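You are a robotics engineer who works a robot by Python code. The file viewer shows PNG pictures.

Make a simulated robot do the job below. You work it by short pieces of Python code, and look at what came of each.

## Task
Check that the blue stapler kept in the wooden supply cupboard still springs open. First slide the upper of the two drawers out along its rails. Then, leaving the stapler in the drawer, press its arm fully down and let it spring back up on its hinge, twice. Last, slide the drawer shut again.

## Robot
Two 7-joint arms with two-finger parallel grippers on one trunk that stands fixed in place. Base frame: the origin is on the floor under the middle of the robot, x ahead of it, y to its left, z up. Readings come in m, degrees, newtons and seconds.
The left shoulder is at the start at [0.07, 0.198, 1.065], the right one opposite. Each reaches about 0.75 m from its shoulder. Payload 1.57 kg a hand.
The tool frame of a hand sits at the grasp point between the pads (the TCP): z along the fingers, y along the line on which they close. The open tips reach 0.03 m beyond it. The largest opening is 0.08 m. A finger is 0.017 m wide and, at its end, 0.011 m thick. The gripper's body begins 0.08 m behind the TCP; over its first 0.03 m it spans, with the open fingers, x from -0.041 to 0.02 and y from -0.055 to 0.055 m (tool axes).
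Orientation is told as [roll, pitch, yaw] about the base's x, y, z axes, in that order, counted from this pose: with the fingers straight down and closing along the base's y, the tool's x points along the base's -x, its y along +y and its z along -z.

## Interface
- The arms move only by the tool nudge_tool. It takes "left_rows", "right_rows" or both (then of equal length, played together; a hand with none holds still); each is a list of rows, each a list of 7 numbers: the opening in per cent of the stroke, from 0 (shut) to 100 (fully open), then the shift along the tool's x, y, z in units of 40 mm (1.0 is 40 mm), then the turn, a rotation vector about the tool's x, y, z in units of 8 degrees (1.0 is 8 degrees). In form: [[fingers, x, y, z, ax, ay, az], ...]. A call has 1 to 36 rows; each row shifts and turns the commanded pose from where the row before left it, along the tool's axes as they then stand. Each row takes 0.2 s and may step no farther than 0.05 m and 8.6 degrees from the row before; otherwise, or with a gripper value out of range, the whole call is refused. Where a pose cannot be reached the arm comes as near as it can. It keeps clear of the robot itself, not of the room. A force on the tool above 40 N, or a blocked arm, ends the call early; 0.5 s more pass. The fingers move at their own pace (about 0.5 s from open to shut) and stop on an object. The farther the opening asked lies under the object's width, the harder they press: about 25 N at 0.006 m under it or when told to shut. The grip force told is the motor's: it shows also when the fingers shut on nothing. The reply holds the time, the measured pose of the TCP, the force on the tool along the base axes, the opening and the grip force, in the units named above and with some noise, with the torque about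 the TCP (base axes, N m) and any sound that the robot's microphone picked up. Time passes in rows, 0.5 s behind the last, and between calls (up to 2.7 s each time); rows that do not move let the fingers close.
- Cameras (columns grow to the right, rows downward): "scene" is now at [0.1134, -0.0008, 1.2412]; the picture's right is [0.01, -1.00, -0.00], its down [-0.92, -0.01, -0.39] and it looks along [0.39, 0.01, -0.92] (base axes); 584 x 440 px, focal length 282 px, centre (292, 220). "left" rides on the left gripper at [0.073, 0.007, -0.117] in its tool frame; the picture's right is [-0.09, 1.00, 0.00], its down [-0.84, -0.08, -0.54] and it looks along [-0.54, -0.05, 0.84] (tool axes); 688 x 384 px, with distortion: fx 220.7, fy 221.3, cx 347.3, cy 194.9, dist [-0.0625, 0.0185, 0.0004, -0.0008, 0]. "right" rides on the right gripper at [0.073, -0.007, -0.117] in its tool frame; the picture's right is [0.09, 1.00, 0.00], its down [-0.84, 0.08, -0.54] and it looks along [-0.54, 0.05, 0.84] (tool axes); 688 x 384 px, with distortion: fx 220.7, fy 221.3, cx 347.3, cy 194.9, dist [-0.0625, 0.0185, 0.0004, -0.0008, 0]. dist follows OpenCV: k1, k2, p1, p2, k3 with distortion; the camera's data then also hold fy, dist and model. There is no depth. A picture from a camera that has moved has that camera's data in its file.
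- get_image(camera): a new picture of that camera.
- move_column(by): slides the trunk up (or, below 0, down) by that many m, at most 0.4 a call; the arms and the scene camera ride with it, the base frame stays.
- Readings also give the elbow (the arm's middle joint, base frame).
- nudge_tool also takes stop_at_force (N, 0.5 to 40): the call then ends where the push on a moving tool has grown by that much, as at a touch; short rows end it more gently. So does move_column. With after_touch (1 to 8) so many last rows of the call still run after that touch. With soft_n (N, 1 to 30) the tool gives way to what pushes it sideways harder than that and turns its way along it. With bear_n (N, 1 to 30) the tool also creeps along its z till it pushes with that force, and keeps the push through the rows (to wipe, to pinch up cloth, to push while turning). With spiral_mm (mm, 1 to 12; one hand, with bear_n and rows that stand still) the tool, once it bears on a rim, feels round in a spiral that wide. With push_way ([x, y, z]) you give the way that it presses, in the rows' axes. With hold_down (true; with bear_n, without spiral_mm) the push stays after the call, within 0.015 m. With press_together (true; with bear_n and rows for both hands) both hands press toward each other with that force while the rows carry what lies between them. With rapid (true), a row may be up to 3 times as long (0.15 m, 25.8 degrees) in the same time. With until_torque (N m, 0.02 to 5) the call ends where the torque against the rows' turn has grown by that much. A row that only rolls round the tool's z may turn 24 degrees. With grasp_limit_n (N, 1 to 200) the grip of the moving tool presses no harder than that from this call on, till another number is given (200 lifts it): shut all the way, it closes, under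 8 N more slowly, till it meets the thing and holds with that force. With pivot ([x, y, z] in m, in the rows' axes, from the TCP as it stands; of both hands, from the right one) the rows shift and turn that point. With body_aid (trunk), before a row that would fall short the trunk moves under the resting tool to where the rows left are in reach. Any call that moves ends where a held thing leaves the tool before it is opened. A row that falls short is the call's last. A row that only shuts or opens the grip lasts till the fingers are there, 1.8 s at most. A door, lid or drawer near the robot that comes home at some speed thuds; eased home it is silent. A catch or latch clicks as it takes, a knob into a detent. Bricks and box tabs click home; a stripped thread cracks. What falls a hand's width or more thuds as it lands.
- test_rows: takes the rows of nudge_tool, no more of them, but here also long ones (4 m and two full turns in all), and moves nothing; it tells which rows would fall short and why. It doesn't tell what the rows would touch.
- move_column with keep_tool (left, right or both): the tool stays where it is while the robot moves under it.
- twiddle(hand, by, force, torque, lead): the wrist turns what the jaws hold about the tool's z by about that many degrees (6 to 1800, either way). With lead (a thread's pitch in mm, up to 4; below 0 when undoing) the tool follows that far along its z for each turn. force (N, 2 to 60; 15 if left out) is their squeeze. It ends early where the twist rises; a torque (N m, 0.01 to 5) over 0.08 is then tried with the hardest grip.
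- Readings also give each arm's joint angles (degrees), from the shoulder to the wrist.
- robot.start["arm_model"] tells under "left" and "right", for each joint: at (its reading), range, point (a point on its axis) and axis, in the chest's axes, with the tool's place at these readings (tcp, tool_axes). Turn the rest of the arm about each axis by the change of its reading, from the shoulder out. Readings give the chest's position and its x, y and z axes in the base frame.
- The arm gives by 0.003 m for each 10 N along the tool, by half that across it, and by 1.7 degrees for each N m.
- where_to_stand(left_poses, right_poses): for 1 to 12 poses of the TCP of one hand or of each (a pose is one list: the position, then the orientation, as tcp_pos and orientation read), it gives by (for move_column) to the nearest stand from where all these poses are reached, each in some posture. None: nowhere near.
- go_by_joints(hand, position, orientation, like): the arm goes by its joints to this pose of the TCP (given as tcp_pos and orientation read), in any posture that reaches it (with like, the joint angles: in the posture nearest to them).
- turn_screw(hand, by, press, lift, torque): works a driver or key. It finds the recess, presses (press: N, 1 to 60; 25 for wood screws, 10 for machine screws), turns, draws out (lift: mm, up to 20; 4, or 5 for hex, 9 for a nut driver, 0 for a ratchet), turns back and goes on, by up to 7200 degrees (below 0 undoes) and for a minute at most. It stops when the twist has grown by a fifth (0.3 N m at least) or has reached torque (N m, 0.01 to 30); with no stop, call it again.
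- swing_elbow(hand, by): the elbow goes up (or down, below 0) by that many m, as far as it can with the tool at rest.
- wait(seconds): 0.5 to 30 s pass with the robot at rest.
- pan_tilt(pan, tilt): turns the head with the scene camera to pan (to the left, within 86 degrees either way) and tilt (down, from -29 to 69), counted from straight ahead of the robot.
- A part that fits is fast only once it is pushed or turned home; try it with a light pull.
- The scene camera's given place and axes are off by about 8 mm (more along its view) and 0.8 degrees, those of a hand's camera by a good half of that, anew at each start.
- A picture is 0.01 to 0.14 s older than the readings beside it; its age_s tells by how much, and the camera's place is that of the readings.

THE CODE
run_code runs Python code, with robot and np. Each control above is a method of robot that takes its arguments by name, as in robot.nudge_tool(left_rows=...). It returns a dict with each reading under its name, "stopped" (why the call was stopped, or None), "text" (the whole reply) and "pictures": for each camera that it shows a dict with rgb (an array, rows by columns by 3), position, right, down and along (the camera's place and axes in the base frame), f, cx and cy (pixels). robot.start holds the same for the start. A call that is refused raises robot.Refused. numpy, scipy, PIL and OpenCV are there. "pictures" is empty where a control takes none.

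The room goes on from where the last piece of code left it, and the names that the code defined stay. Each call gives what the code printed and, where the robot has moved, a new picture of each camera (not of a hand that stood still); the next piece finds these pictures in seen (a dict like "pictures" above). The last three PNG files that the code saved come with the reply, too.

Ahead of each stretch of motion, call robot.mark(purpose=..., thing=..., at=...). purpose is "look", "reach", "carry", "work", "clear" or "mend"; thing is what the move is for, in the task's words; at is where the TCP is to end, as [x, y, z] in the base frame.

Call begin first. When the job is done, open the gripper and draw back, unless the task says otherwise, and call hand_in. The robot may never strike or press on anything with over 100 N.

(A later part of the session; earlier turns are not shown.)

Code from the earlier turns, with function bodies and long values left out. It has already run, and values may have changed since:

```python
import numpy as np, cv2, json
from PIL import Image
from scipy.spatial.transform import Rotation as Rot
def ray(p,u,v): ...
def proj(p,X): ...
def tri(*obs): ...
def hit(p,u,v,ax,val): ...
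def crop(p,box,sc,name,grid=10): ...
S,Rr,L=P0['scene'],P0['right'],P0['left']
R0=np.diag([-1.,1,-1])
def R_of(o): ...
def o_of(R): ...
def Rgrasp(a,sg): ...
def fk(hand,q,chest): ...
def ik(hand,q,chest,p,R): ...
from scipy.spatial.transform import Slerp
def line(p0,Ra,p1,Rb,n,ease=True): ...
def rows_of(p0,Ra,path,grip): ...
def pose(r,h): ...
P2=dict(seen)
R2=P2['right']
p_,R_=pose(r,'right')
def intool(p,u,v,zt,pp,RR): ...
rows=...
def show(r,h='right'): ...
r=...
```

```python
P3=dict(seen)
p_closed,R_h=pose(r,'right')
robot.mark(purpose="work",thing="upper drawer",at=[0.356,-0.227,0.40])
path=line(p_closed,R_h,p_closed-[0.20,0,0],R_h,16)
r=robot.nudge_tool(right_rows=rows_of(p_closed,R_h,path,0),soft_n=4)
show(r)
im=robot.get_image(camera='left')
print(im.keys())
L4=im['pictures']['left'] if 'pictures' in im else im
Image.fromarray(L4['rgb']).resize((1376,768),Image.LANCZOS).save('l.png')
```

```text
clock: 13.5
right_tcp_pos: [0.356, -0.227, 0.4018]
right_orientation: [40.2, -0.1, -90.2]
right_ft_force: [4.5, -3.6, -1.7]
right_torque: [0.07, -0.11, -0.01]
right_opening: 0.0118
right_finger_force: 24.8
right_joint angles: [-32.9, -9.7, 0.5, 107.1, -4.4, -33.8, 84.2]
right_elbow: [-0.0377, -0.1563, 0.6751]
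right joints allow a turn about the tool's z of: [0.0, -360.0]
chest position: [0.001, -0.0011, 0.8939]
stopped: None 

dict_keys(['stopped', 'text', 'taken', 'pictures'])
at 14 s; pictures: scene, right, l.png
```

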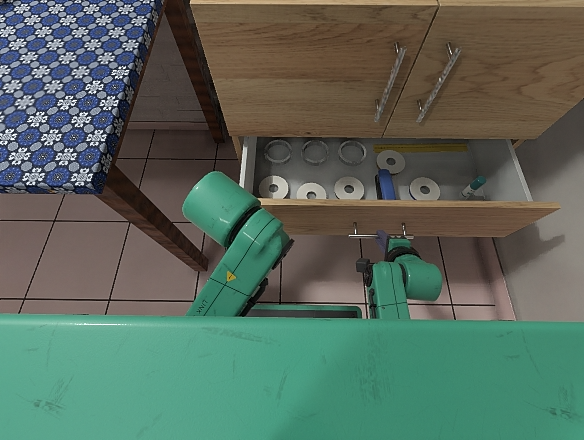

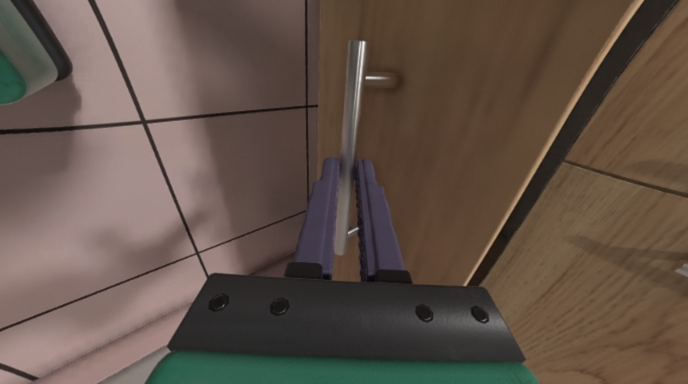

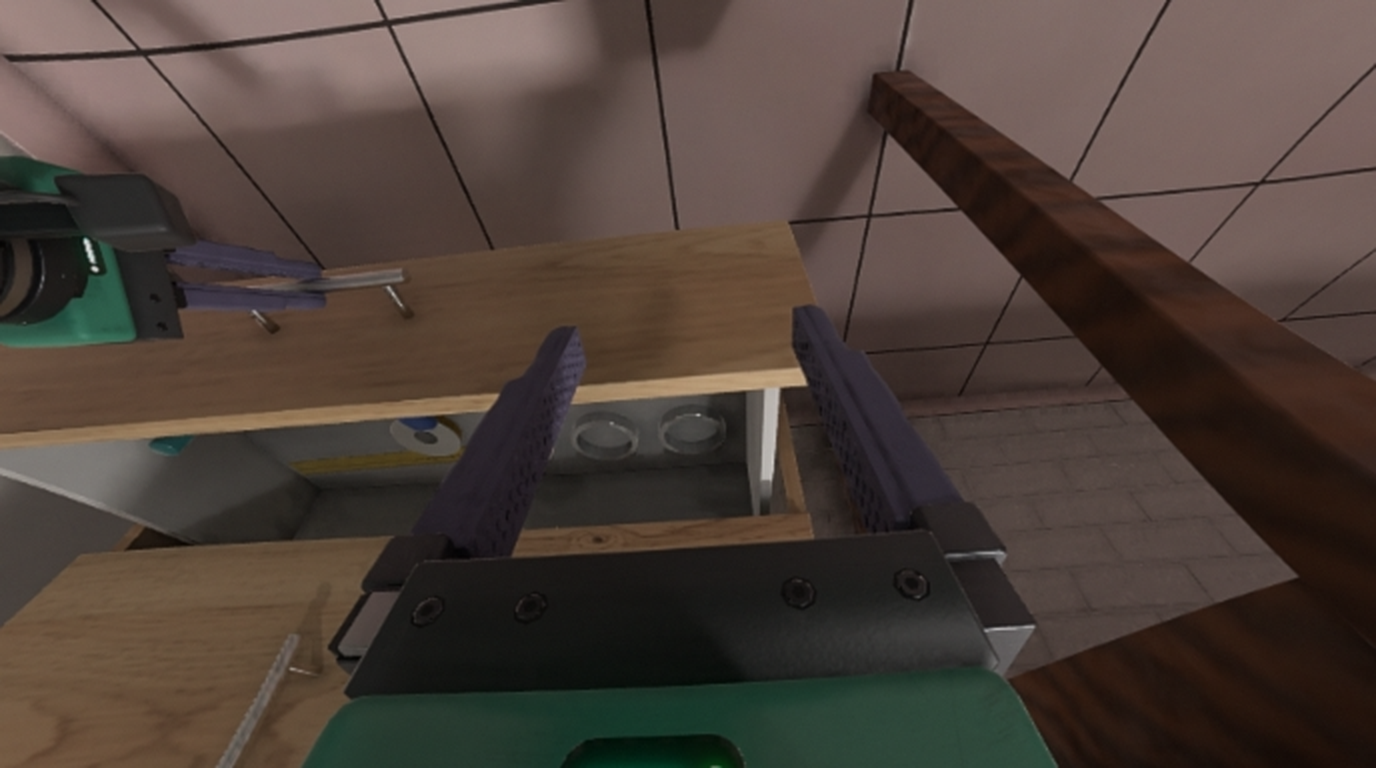

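```python
P4=dict(seen)
p_,R_=pose(r,'right')
robot.mark(purpose="work",thing="upper drawer",at=[0.25,-0.228,0.40])
path=line(p_,R_,p_+[-0.12,-0.0005,0],R_,15,False)
r=robot.nudge_tool(right_rows=rows_of(p_,R_,path,0),stop_at_force=6)
show(r)
L5=robot.get_image(camera='left')['pictures']['left']
Image.fromarray(L5['rgb']).resize((1376,768),Image.LANCZOS).save('l.png')
S5=robot.get_image(camera='scene')['pictures']['scene']
crop(S5,(330,140,480,270),7,'a.png')
```

```text
clock: 18.8
right_tcp_pos: [0.2373, -0.2274, 0.4013]
right_orientation: [39.7, 0.0, -90.1]
right_ft_force: [4.5, -0.7, -5.7]
right_torque: [0.08, 0.0, 0.07]
right_opening: 0.0118
right_finger_force: 25.0
right_joint angles: [-57.7, -7.1, -2.2, 116.4, -3.8, -18.9, 86.2]
right_elbow: [-0.1227, -0.1676, 0.7371]
right joints allow a turn about the tool's z of: [10.0, -360.0]
chest position: [0.0004, -0.0007, 0.8936]
stopped: None
at 19 s; pictures: scene, right, l.png, a.png
```

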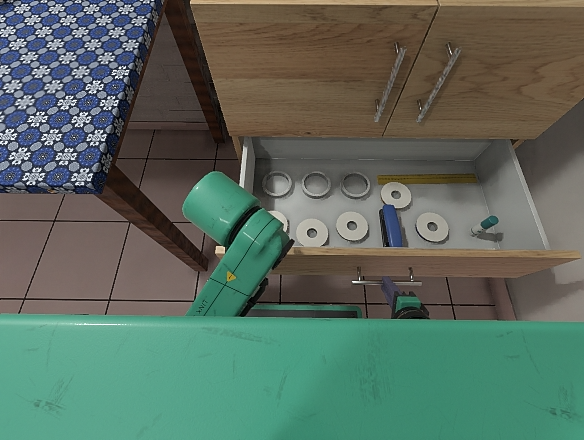

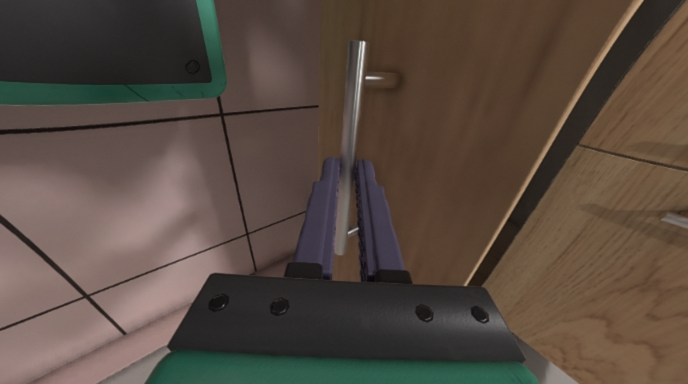

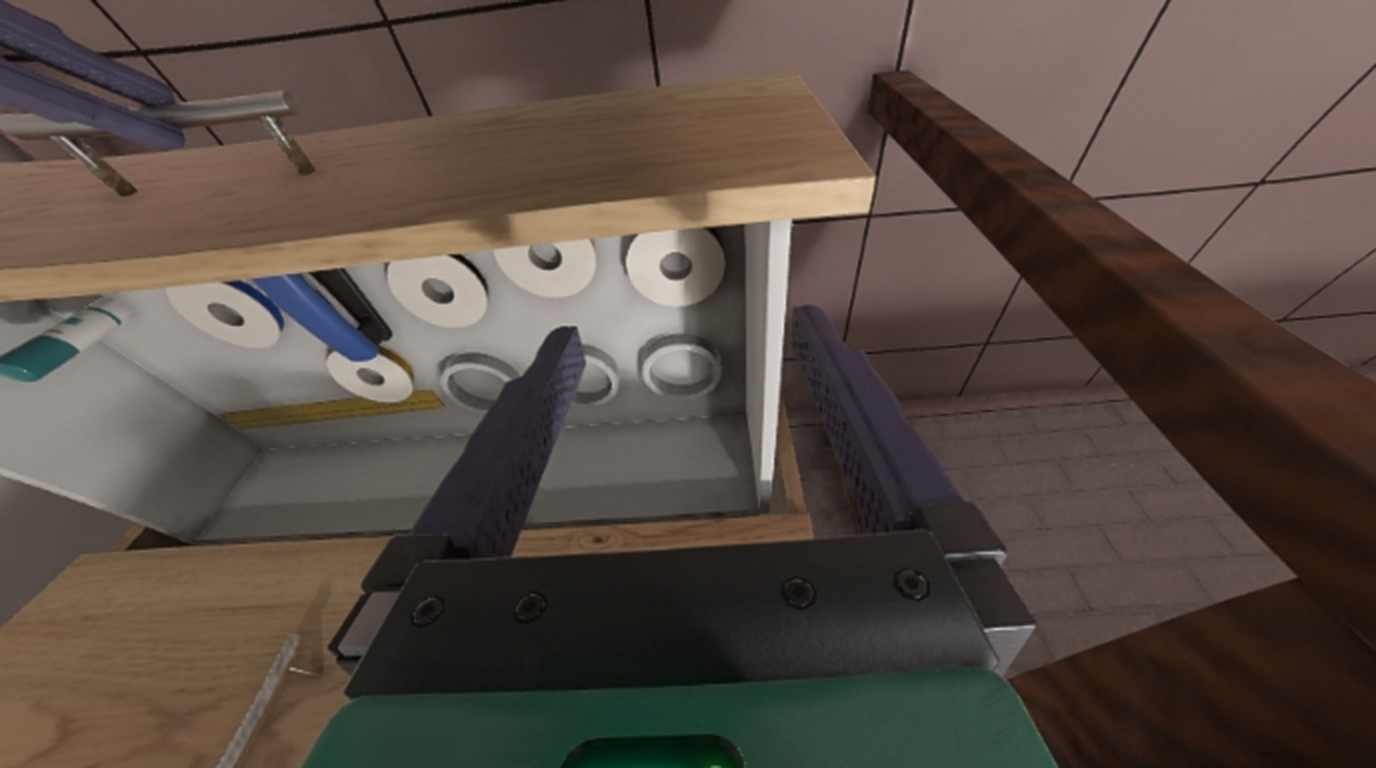

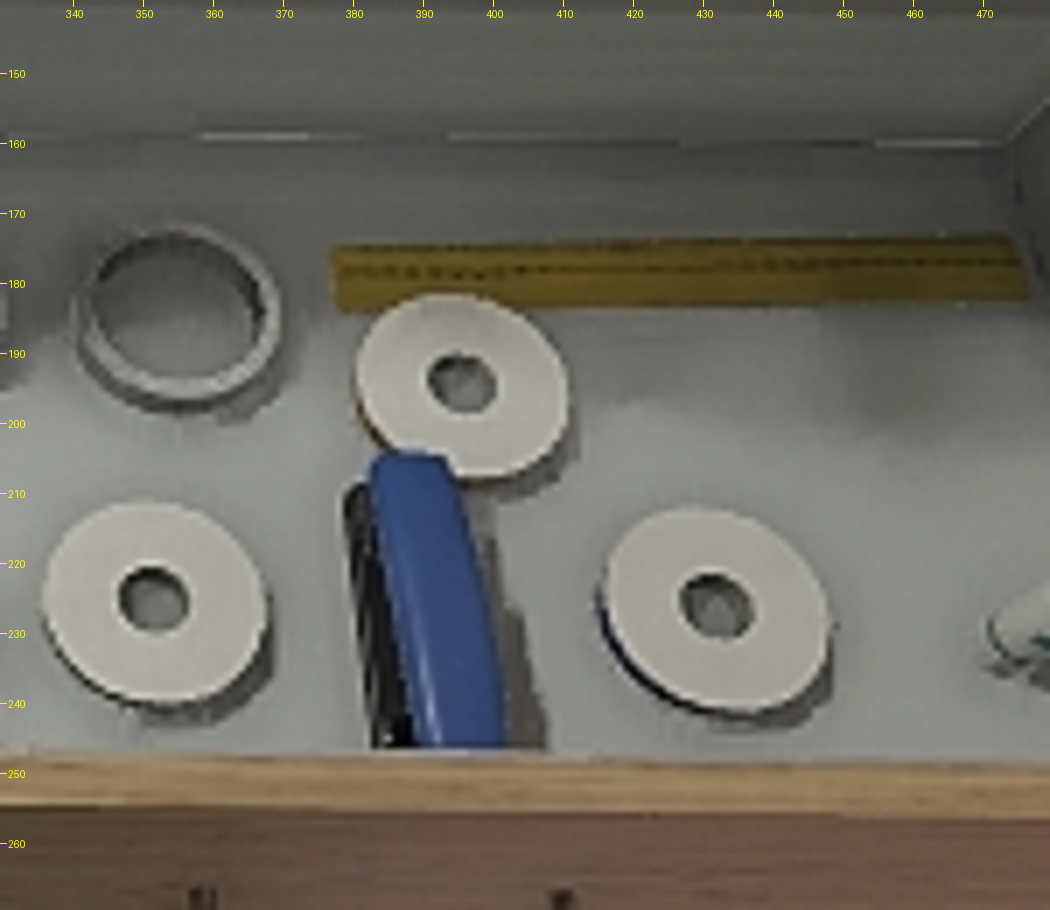

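```python
def avg(cam,n=6):
    ps=[robot.get_image(camera=cam)['pictures'][cam] for _ in range(n)]
    p=dict(ps[-1]);p['rgb']=np.mean([q['rgb'] for q in ps],0).round().astype(np.uint8)
    for k in('position','right','down','along'):p[k]=np.mean([q[k] for q in ps],0)
    return p
def gam(p,g=0.6):
    q=dict(p);q['rgb']=(255*(p['rgb']/255.)**g).astype(np.uint8);return q
L5=avg('left');S5=avg('scene')
crop(gam(L5),(115,120,225,210),10,'a.png')
crop(gam(S5),(360,190,425,260),14,'b.png')
crop(gam(P4['scene']),(360,150,425,220),14,'c.png')
print('back floor corner R',tri((S5,473,160),(L5,130,224.5)))
print('roll centre',tri((S5,395.3,194.2),(L5,184.5,188)),tri((S5,351.2,225),(L5,218.3,144.5)),tri((S5,431.5,226),(L5,112,156.5)))
print('ruler',tri((S5,377.5,184),(L5,216,195)))
```

```text
back floor corner R (array([ 0.6522, -0.5735,  0.3147]), [0.0011, 0.0011])
roll centre (array([ 0.5171, -0.3017,  0.3303]), [0.0012, 0.0012]) (array([ 0.4152, -0.1629,  0.3342]), [0.0009, 0.0009]) (array([ 0.418 , -0.3914,  0.3287]), [0.0021, 0.0021])
ruler (array([ 0.5611, -0.2573,  0.3153]), [0.002, 0.002])
at 19 s; pictures: a.png, b.png, c.png
```

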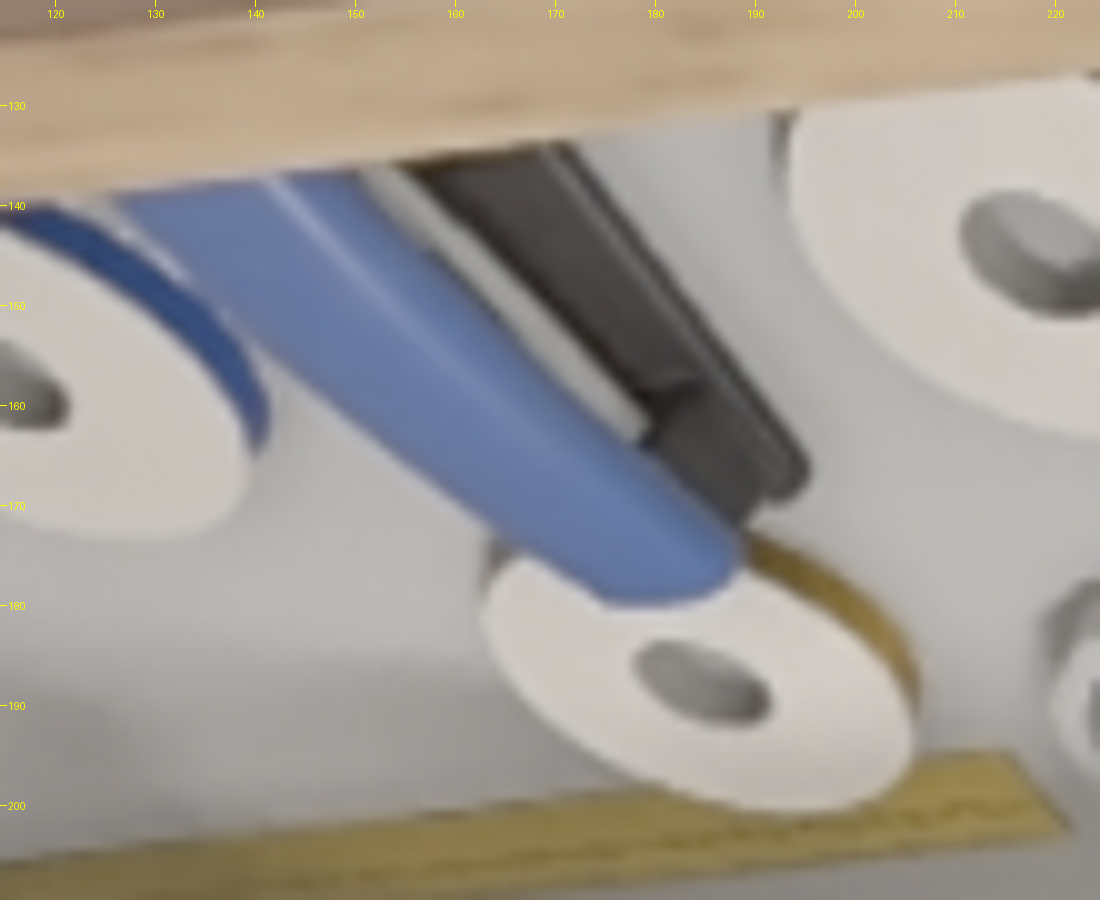

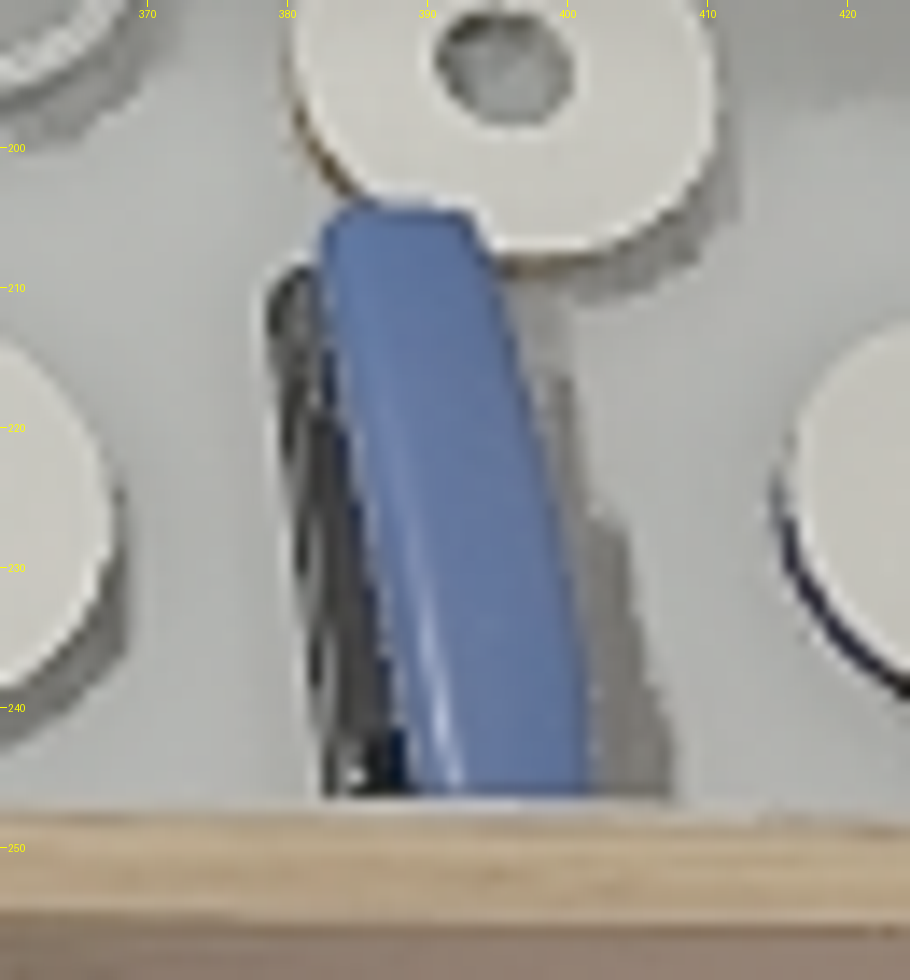

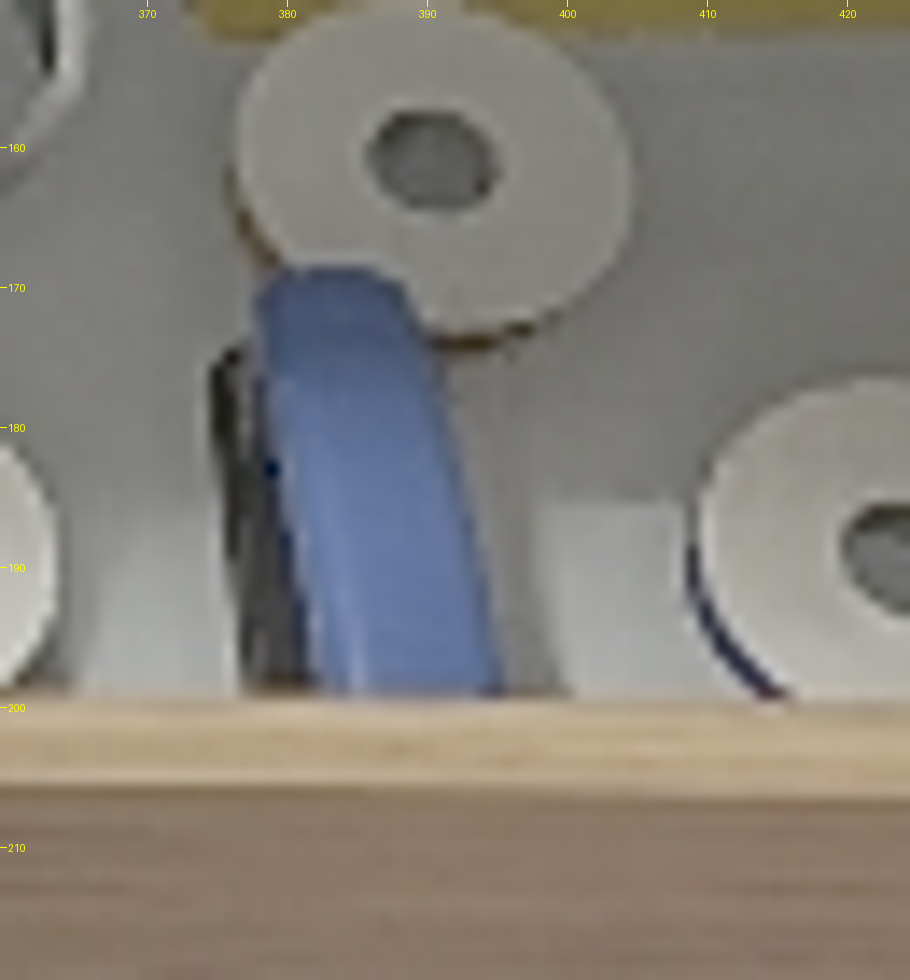

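```python
print('arm rear',tri((S5,388,204.5),(L5,181,179)))
print('base rear left',tri((S5,379,210),(L5,194.5,167.5)))
print('base left edge',hit(S5,378.5,212,2,0.317),hit(S5,382.5,246,2,0.317),hit(L5,195,165,2,0.317),hit(L5,172,134,2,0.317))
for z in (0.37,0.38): print(hit(S5,395,246,2,z),hit(S5,393.3,232,2,z),hit(L5,133,138.5,2,z))
print('panel',hit(S5,395,248,2,0.485),hit(S5,395,255.5,2,0.485),hit(L5,133,138.5,2,0.485),hit(L5,30,148,2,0.485))
from scipy.interpolate import PchipInterpolator,CubicSpline
def spline(p0,Ra,wps,n):
    P=np.array([p0]+[w[0] for w in wps]);Rs=Rot.from_matrix([Ra]+[w[1] for w in wps])
    t=np.r_[0,np.cumsum(np.linalg.norm(np.diff(P,axis=0),axis=1))];t/=t[-1]
    cs=CubicSpline(t,P,bc_type='natural');sl=Slerp(t,Rs);out=[]
    for i in range(1,n+1):
        u=i/n;u=min(0.5*u+0.5*(3*u*u-2*u**3),1);out.append((cs(u),sl(u).as_matrix()))
    return out
p_open,R_open=pose(r,'right')
W=[([0.216,-0.228,0.430],Rgrasp(53,1)),([0.222,-0.238,0.49],Rgrasp(66,1)),([0.25,-0.25,0.54],Rgrasp(78,1)),([0.30,-0.255,0.555],Rgrasp(87,1)),([0.35,-0.255,0.535],Rgrasp(95,1)),([0.368,-0.255,0.465],Rgrasp(105,1))]
path=spline(p_open,R_open,W,20)
for P,Q in path:print(P.round(3),(P+0.03*Q[:,2]).round(3))
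print(robot.test_rows(right_rows=rows_of(p_open,R_open,path,30))['text'])
```

```text
arm rear (array([ 0.4722, -0.2676,  0.3522]), [0.0014, 0.0014])
base rear left (array([ 0.4684, -0.2497,  0.3236]), [0.0016, 0.0016])
base left edge [ 0.4634 -0.2502  0.317 ] [ 0.3588 -0.2499  0.317 ] [ 0.4689 -0.2508  0.317 ] [ 0.3942 -0.2501  0.317 ]
[ 0.3419 -0.2647  0.37  ] [ 0.3808 -0.2654  0.37  ] [ 0.3665 -0.2686  0.37  ]
[ 0.3387 -0.261   0.38  ] [ 0.377  -0.2616  0.38  ] [ 0.3613 -0.2568  0.38  ]
panel [ 0.2999 -0.2207  0.485 ] [ 0.2832 -0.2184  0.485 ] [ 0.3069 -0.1333  0.485 ] [ 0.3063 -0.2446  0.485 ]
[ 0.23  -0.227  0.409] [ 0.249 -0.227  0.385]
[ 0.223 -0.227  0.418] [ 0.241 -0.227  0.394]
[ 0.216 -0.228  0.43 ] [ 0.234 -0.228  0.406]
[ 0.213 -0.229  0.444] [ 0.23  -0.229  0.419]
[ 0.214 -0.232  0.461] [ 0.229 -0.232  0.435]
[ 0.219 -0.236  0.479] [ 0.232 -0.236  0.452]
[ 0.225 -0.24   0.499] [ 0.236 -0.24   0.471]
[ 0.233 -0.244  0.517] [ 0.242 -0.244  0.489]
[ 0.244 -0.248  0.534] [ 0.251 -0.248  0.505]
[ 0.259 -0.252  0.546] [ 0.264 -0.252  0.517]
[ 0.279 -0.254  0.553] [ 0.282 -0.254  0.523]
[ 0.301 -0.255  0.555] [ 0.302 -0.255  0.525]
[ 0.322 -0.255  0.552] [ 0.322 -0.255  0.522]
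[ 0.34  -0.255  0.543] [ 0.338 -0.255  0.514]
[ 0.353 -0.255  0.532] [ 0.35  -0.255  0.502]
[ 0.36  -0.255  0.518] [ 0.356 -0.255  0.488]
[ 0.364 -0.255  0.503] [ 0.359 -0.255  0.473]
[ 0.366 -0.255  0.488] [ 0.36  -0.255  0.459]
[ 0.367 -0.255  0.476] [ 0.36  -0.255  0.446]
[ 0.368 -0.255  0.465] [ 0.36  -0.255  0.436]
right hand would fall short: row 6, 7, 8, 9, 11, 12 (row 6: joint 1, 7 at its end (1 is at the shoulder); short by 0.02 m and 4.0 degrees; another posture of the arm reaches the last pose; with body_aid the robot looks for a place from which the rows are in reach)
at 19 s; pictures: scene
```

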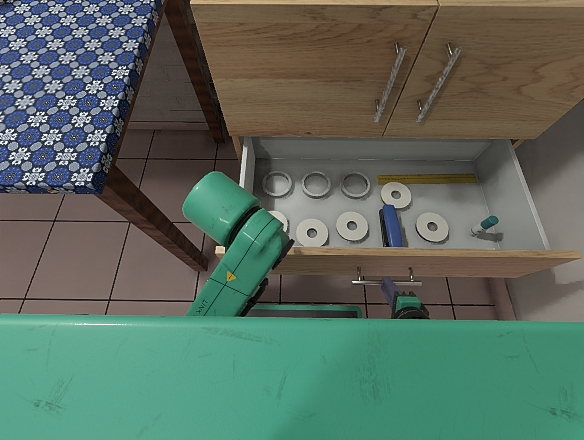

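```python
def Ry_(a,yaw):  # fingers a degrees below the horizontal (pointing +x), hand rolled by yaw
    return Rot.from_euler('y',a-90,degrees=True).as_matrix()@Rot.from_euler('z',yaw,degrees=True).as_matrix()@R0
print(np.abs(Ry_(50,-90)-Rgrasp(50,1)).max())
cands={}
for name,aa,yy in (('A',(57,76,86,88,95,105),(-90,)*6),('B',(57,76,84,87,95,105),(-88,-80,-75,-75,-80,-85)),('C',(58,74,80,84,94,105),(-88,-80,-75,-75,-80,-85))):
    Pp=[[0.219,-0.229,0.430],[0.228,-0.25,0.485],[0.255,-0.275,0.535],[0.30,-0.28,0.548],[0.35,-0.272,0.53],[0.368,-0.267,0.465]]
    W=[(p,Ry_(a,y)) for p,a,y in zip(Pp,aa,yy)]
    path=spline(p_open,R_open,W,20);cands[name]=(W,path)
    rows=rows_of(p_open,R_open,path,30)
    print(name,max(np.linalg.norm(x[4:]) for x in rows)*8,robot.test_rows(right_rows=rows)['text'])
    q=r['right_joint angles']
    for i,(P,Q) in enumerate(path):
        q,e,pts=ik('right',q,np.array(r['chest position']),P,Q)
        if i%3==1:print('  ',q.round(),round(e,4))
```

```text
2.220446049250313e-16
A 5.675418053823391 right hand would fall short: row 8 (row 8: the arm would meet the robot's body; short by 0.004 m and 1.0 degrees; another posture of the arm reaches the last pose; with body_aid the robot looks for a place from which the rows are in reach)
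   [-61.  -7.  -3. 123.  -5. -26.  87.] 0.0
   [-61.  -1.  -4. 136.  -5. -53.  92.] 0.0
   [-45.   6.   1. 144.   4. -90.  94.] 0.0025
   [ -24.   10.    4.  140.   12. -112.   96.] 0.0
   [  -8.   25.   -5.  125.   27. -115.  110.] 0.0001
   [   3.   24.  -13.  108.   29. -114.  110.] 0.0
   [   8.   23.  -17.   96.   29. -110.  109.] 0.0
B 6.15372674990825 right hand would fall short: row 8, 9 (row 8: the arm would meet the robot's body; short by 0.012 m and 2.0 degrees; another posture of the arm reaches the last pose; with body_aid the robot looks for a place from which the rows are in reach)
   [-61.  -6.  -3. 123.  -5. -26.  87.] 0.0
   [-61.   2.  -4. 136.  -5. -53.  89.] 0.0
   [-46.   7.   1. 144.   5. -88.  83.] 0.0066
   [ -25.    7.    5.  140.    9. -111.   77.] 0.0
   [  -8.   24.   -5.  125.   26. -115.   98.] 0.0001
   [   3.   24.  -12.  108.   28. -114.  102.] 0.0
   [   8.   22.  -16.   95.   28. -111.  103.] 0.0
C 5.339939984593013 right hand would fall short: row 8, 9, 10 (row 8: the arm would meet the robot's body; short by 0.017 m and 2.0 degrees; another posture of the arm reaches the last pose; with body_aid the robot looks for a place from which the rows are in reach)
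   [-61.  -6.  -3. 123.  -5. -27.  87.] 0.0
   [-61.   2.  -4. 136.  -5. -52.  89.] 0.0
   [-48.   2.   2. 144.   3. -84.  79.] 0.0116
   [ -25.   -3.    7.  141.    1. -108.   68.] 0.0
   [  -9.   20.   -3.  126.   21. -115.   94.] 0.0001
   [   3.   22.  -11.  108.   26. -114.  100.] 0.0
   [   8.   20.  -15.   95.   26. -111.  101.] 0.0
at 19 s; pictures: scene
```

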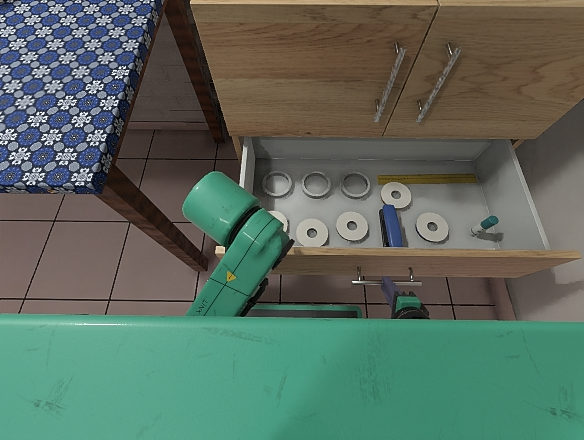

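```python
for name,aa,ys in (('D',(58,80,90,90,94,104),(-0.229,-0.25,-0.275,-0.28,-0.272)),('E',(58,79,88,89,94,104),(-0.231,-0.262,-0.292,-0.295,-0.28)),('F',(58,79,88,89,94,104),(-0.232,-0.275,-0.31,-0.31,-0.285))):
    Pp=[[0.219,ys[0],0.430],[0.232,ys[1],0.485],[0.258,ys[2],0.533],[0.30,ys[3],0.545],[0.35,ys[4],0.527],[0.368,-0.267,0.465]]
    W=[(p,Ry_(a,-90)) for p,a in zip(Pp,aa)]
    path=spline(p_open,R_open,W,20);cands[name]=(W,path)
    full=path+line(path[-1][0],path[-1][1],[0.35,-0.267,0.38],path[-1][1],4)
    rows=rows_of(p_open,R_open,full,30)
    print(name,max(np.linalg.norm(x[4:]) for x in rows)*8,robot.test_rows(right_rows=rows)['text'])
for P,Q in cands['E'][1]:print(P.round(3),(P+Q@[0,0.023,0.03]).round(3),(P+Q@[0,0.055,-0.08]).round(3))
```

```text
D 6.344869790225163 every row is in reach
E 5.825116292887298 every row is in reach
F 5.511456994463418 every row is in reach
[ 0.231 -0.228  0.409] [ 0.268 -0.228  0.399] [ 0.226 -0.228  0.506]
[ 0.224 -0.229  0.419] [ 0.26  -0.229  0.407] [ 0.224 -0.229  0.516]
[ 0.219 -0.231  0.43 ] [ 0.254 -0.231  0.417] [ 0.223 -0.231  0.527]
[ 0.218 -0.236  0.443] [ 0.252 -0.236  0.427] [ 0.23  -0.236  0.539]
[ 0.221 -0.243  0.457] [ 0.253 -0.243  0.438] [ 0.242 -0.243  0.552]
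[ 0.227 -0.253  0.472] [ 0.257 -0.253  0.45 ] [ 0.258 -0.253  0.564]
[ 0.233 -0.265  0.489] [ 0.261 -0.265  0.463] [ 0.273 -0.265  0.577]
[ 0.24  -0.276  0.506] [ 0.266 -0.276  0.479] [ 0.284 -0.276  0.592]
[ 0.247 -0.285  0.521] [ 0.273 -0.285  0.493] [ 0.296 -0.285  0.606]
[ 0.259 -0.293  0.534] [ 0.283 -0.293  0.505] [ 0.312 -0.293  0.616]
[ 0.277 -0.296  0.542] [ 0.301 -0.296  0.513] [ 0.33  -0.296  0.623]
[ 0.298 -0.295  0.545] [ 0.322 -0.295  0.515] [ 0.352 -0.295  0.626]
[ 0.319 -0.291  0.543] [ 0.342 -0.291  0.513] [ 0.375 -0.291  0.623]
[ 0.337 -0.286  0.537] [ 0.358 -0.286  0.506] [ 0.395 -0.286  0.615]
[ 0.35  -0.28   0.527] [ 0.371 -0.28   0.496] [ 0.41  -0.28   0.603]
[ 0.358 -0.276  0.515] [ 0.378 -0.276  0.482] [ 0.422 -0.276  0.588]
[ 0.363 -0.273  0.501] [ 0.381 -0.273  0.468] [ 0.429 -0.273  0.571]
[ 0.365 -0.27   0.487] [ 0.382 -0.27   0.453] [ 0.435 -0.27   0.555]
[ 0.367 -0.268  0.475] [ 0.383 -0.268  0.441] [ 0.438 -0.268  0.541]
[ 0.368 -0.267  0.465] [ 0.383 -0.267  0.43 ] [ 0.441 -0.267  0.529]
at 19 s; pictures: scene
```

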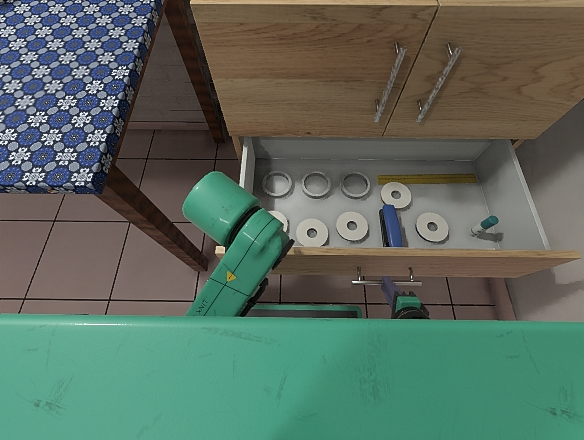

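```python
Pp=[[0.219,-0.231,0.430],[0.230,-0.265,0.485],[0.256,-0.297,0.536],[0.30,-0.298,0.549],[0.35,-0.28,0.529],[0.368,-0.267,0.465]]
W=[(p,Ry_(a,-90)) for p,a in zip(Pp,(58,80,89,89,94,104))]
path=spline(p_open,R_open,W,20)
rows=[[31,0,0,0,0,0,0]]+rows_of(p_open,R_open,path,[31]*4+[0]*16)
t=robot.test_rows(right_rows=rows)['text'];print(t)
if t.startswith('every'):
    W_in=W
    robot.mark(purpose="reach",thing="blue stapler",at=[0.368,-0.267,0.465])
    r=robot.nudge_tool(right_rows=rows);show(r)
    R6=avg('right');L6=avg('left')
    crop(gam(R6,0.8),(180,20,520,260),4,'a.png',20)
    crop(gam(L6,0.8),(0,60,260,240),5,'b.png',20)
```

```text
every row is in reach
clock: 25.2
right_tcp_pos: [0.3655, -0.266, 0.4686]
right_orientation: [-13.6, -0.1, -90.1]
right_ft_force: [0.5, -1.0, 0.4]
right_torque: [0.03, 0.03, 0.03]
right_opening: 0.0
right_finger_force: 19.6
right_joint angles: [7.8, 32.7, -23.5, 100.6, 39.0, -105.9, 116.6]
right_elbow: [0.1247, -0.3236, 0.686]
right joints allow a turn about the tool's z of: [90.0, -300.0]
chest position: [0.0016, -0.0006, 0.8943]
stopped: None
at 25 s; pictures: scene, right, a.png, b.png
```

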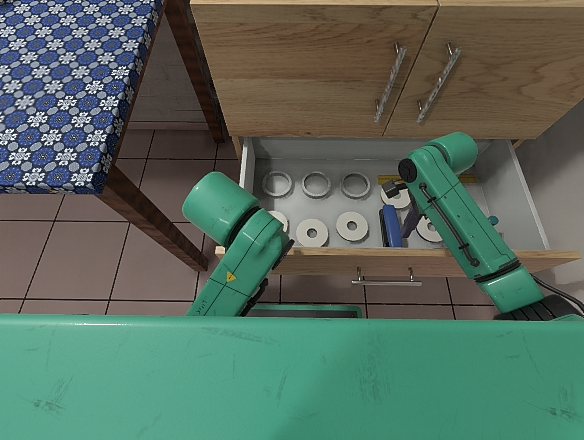

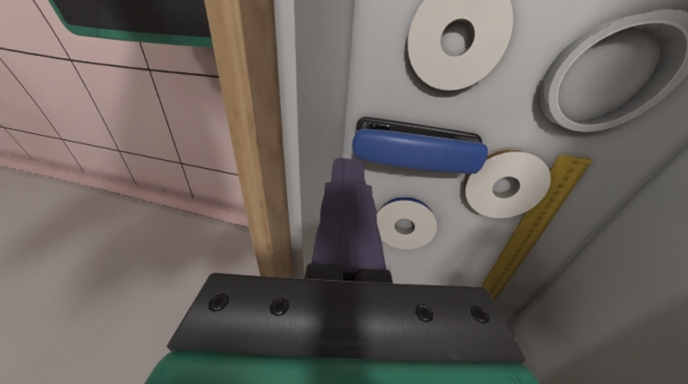

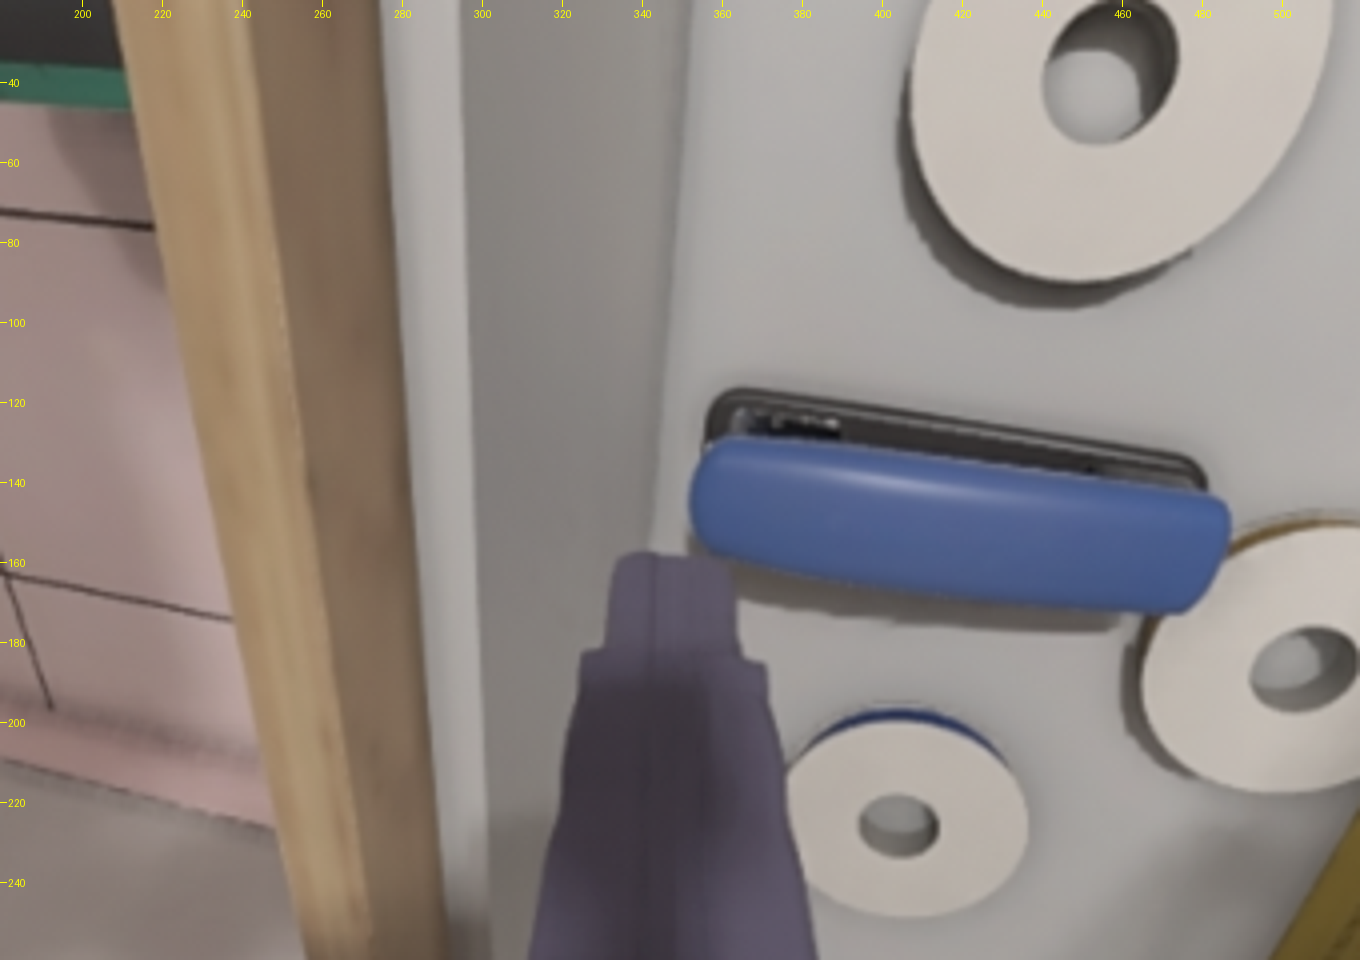

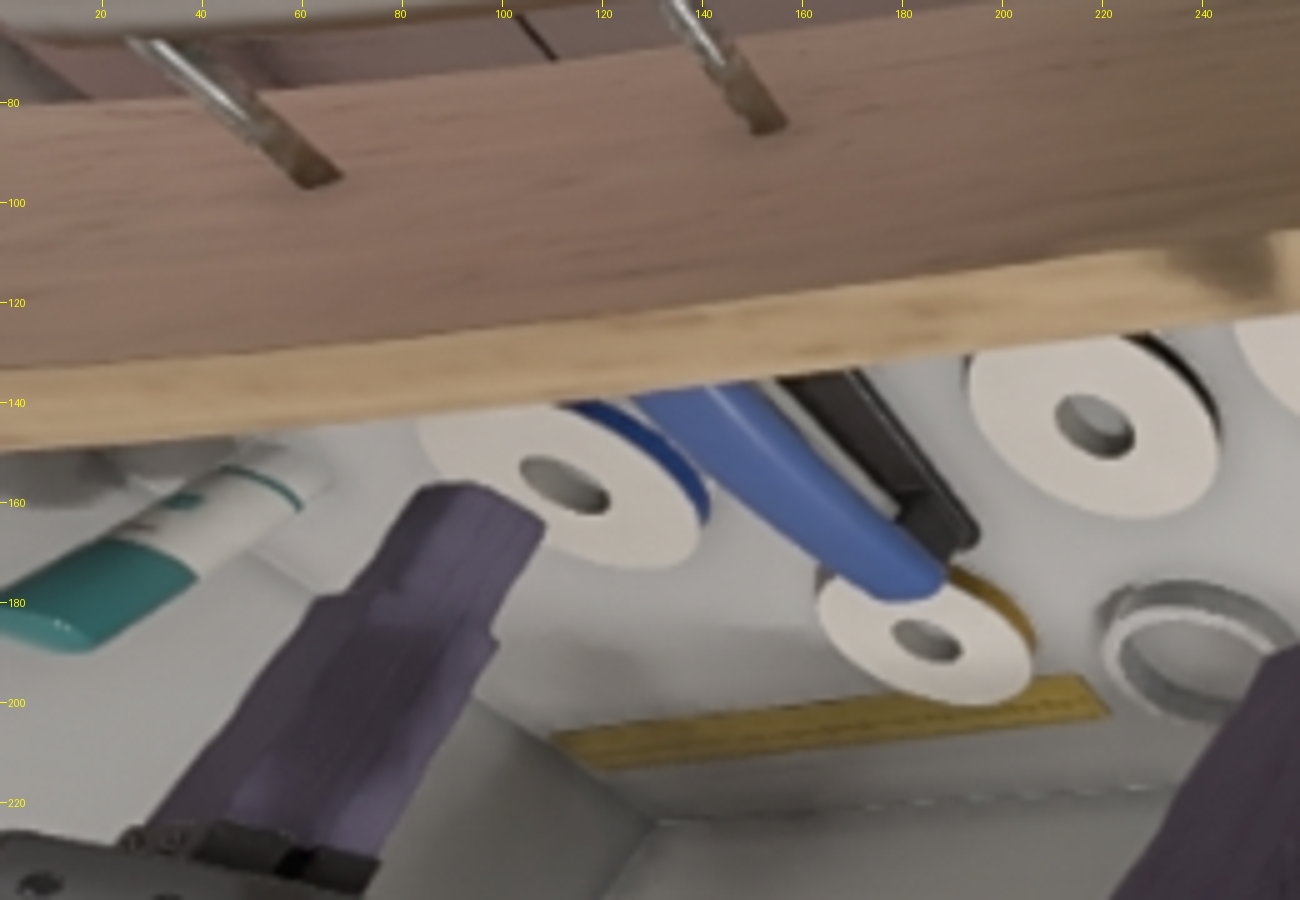

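```python
print('rolls',tri((S5,395.3,194.2),(L5,184.5,188),(R6,505.5,186.5)),tri((S5,351.2,225),(L5,218.3,144.5),(R6,457,37)),tri((S5,431.5,226),(L5,112,156.5),(R6,404,225.5)))
print('rear',tri((S5,388,204.5),(L5,181,179),(R6,484,159)))
print('base left edge',hit(R6,365,116,2,0.317),hit(R6,474,132.5,2,0.317),hit(R6,356,128,2,0.32))
print('anvil',hit(R6,380,123.5,2,0.327))
for z in(0.355,0.365,0.375):
    print(z,'nose',hit(R6,351.5,144,2,z),'sides',hit(R6,380,129,2,z),hit(R6,380,163,2,z),'rear',hit(R6,470,140.5,2,z),hit(R6,470,172.5,2,z))
print('panel in',hit(R6,258,150,2,0.485),'floor edge',hit(R6,345,120,2,0.315))
p_,R_=pose(r,'right');tip=p_+0.03*R_[:,2]
print('tip',tip,proj(R6,p_+R_@[0.0085,0,0.03]),proj(L6,tip),proj(seen['scene'],tip))
print('tip edge seen',intool(R6,348,158,0.03,p_,R_),intool(R6,348,158,0.035,p_,R_))
crop(gam(seen['scene']),(360,190,425,260),14,'b.png')
```

```text
rolls (array([ 0.5189, -0.3006,  0.331 ]), [0.0034, 0.0011, 0.0045]) (array([ 0.4215, -0.1666,  0.3257]), [0.0037, 0.0021, 0.0038]) (array([ 0.4231, -0.3954,  0.322 ]), [0.0043, 0.0033, 0.0051])
rear (array([ 0.4752, -0.2674,  0.3515]), [0.0039, 0.0013, 0.0051])
base left edge [ 0.3493 -0.2507  0.317 ] [ 0.4725 -0.2492  0.317 ] [ 0.3407 -0.2655  0.32  ]
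anvil [ 0.3688 -0.2541  0.327 ]
0.355 nose [ 0.3439 -0.2735  0.355 ] sides [ 0.3717 -0.2526  0.355 ] [ 0.3779 -0.2893  0.355 ] rear [ 0.4594 -0.2489  0.355 ] [ 0.4711 -0.281   0.355 ]
0.365 nose [ 0.3458 -0.2699  0.365 ] sides [ 0.3724 -0.2499  0.365 ] [ 0.3783 -0.285   0.365 ] rear [ 0.4562 -0.2464  0.365 ] [ 0.4674 -0.2771  0.365 ]
0.375 nose [ 0.3477 -0.2663  0.375 ] sides [ 0.373  -0.2472  0.375 ] [ 0.3787 -0.2807  0.375 ] rear [ 0.453  -0.2438  0.375 ] [ 0.4637 -0.2731  0.375 ]
panel in [ 0.3184 -0.2383  0.485 ] floor edge [ 0.3252 -0.2594  0.315 ]
tip [ 0.35844566 -0.26603858  0.43944121] [347.6133044  163.12472054] [ 96.91302472 161.74176456] [404.21567229 230.66411093]
tip edge seen [ 0.0124716  -0.00010236  0.03      ] [0.01033722 0.00010871 0.035     ]
at 25 s; pictures: b.png
```

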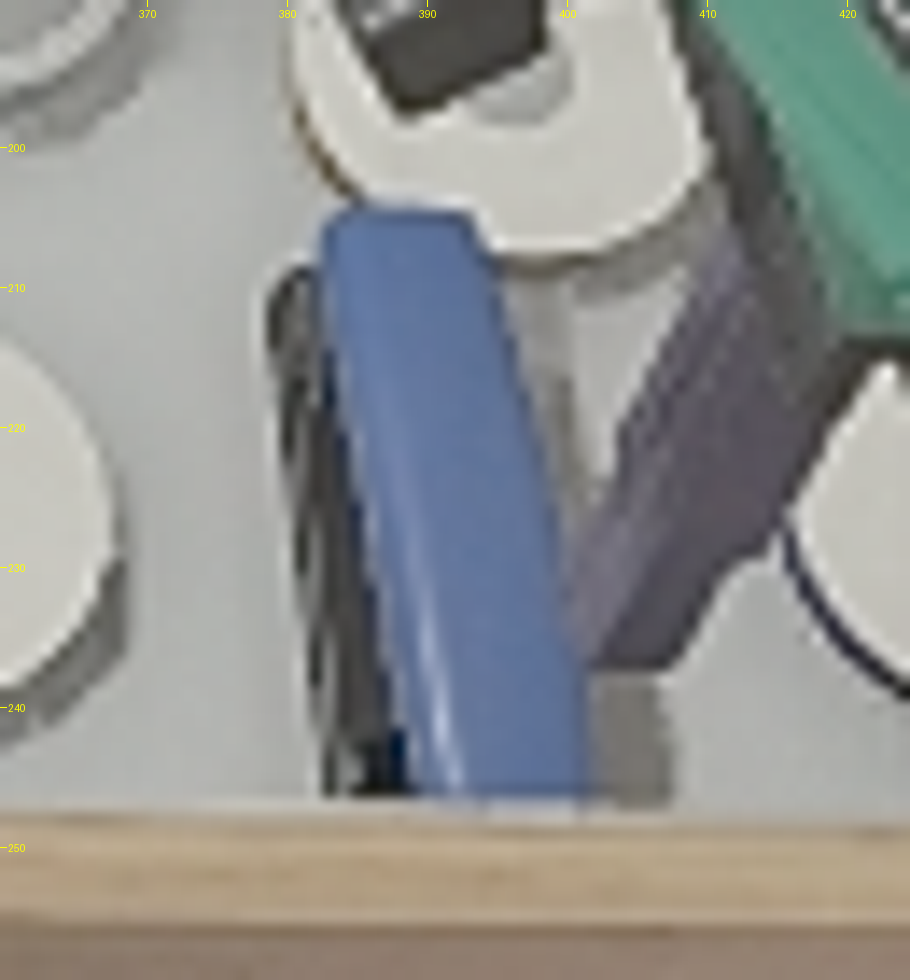

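```python
Rp=R_
robot.mark(purpose="work",thing="arm of the blue stapler",at=[0.366,-0.2685,0.378])
path=line(p_,Rp,[0.366,-0.2685,0.418],Rp,5)
r=robot.nudge_tool(right_rows=rows_of(p_,Rp,path,0));show(r)
def down(dist,step,**k):
    n=int(np.ceil(abs(dist)/step-1e-9));d=Rp.T@np.array([0,0,-dist/n])/0.04
    return robot.nudge_tool(right_rows=[[0]+[float(x) for x in d]+[0,0,0]]*n,**k)
r=down(0.04,0.003,stop_at_force=3);show(r)
R7=avg('right');L7=avg('left')
crop(gam(R7,0.8),(240,60,560,240),4,'a.png',20)
crop(gam(L7),(100,110,225,210),9,'b.png')
```

```text
clock: 26.6
right_tcp_pos: [0.3653, -0.2698, 0.4181]
right_orientation: [-13.7, -0.1, -90.1]
right_ft_force: [0.2, -0.6, -0.1]
right_torque: [-0.02, 0.0, -0.01]
right_opening: 0.0
right_finger_force: 19.9
right_joint angles: [8.4, 30.5, -26.9, 90.2, 36.4, -97.1, 113.4]
right_elbow: [0.1277, -0.3145, 0.6797]
right joints allow a turn about the tool's z of: [90.0, -300.0]
chest position: [0.0016, -0.0006, 0.8943]
stopped: None 

clock: 29.0
right_tcp_pos: [0.3663, -0.2685, 0.3964]
right_orientation: [-13.6, -0.1, -90.1]
right_ft_force: [0.7, 0.4, 1.4]
right_torque: [-0.03, 0.0, -0.03]
right_opening: 0.0
right_finger_force: 19.7
right_joint angles: [9.7, 28.8, -28.7, 84.3, 35.3, -93.1, 111.9]
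right_elbow: [0.1324, -0.3069, 0.6769]
right joints allow a turn about the tool's z of: [90.0, -300.0]
chest position: [0.0014, -0.0004, 0.8943]
stopped in row 10 (right hand): the force on the tool changed by as much as was asked; the commanded pose now lies on the row's line, as far along as the tool got
stopped: stopped in row 10 (right hand): the force on the tool changed by as much as was asked; the commanded pose now lies on the row's line, as far along as the tool got
at 29 s; pictures: scene, right, a.png, b.png
```

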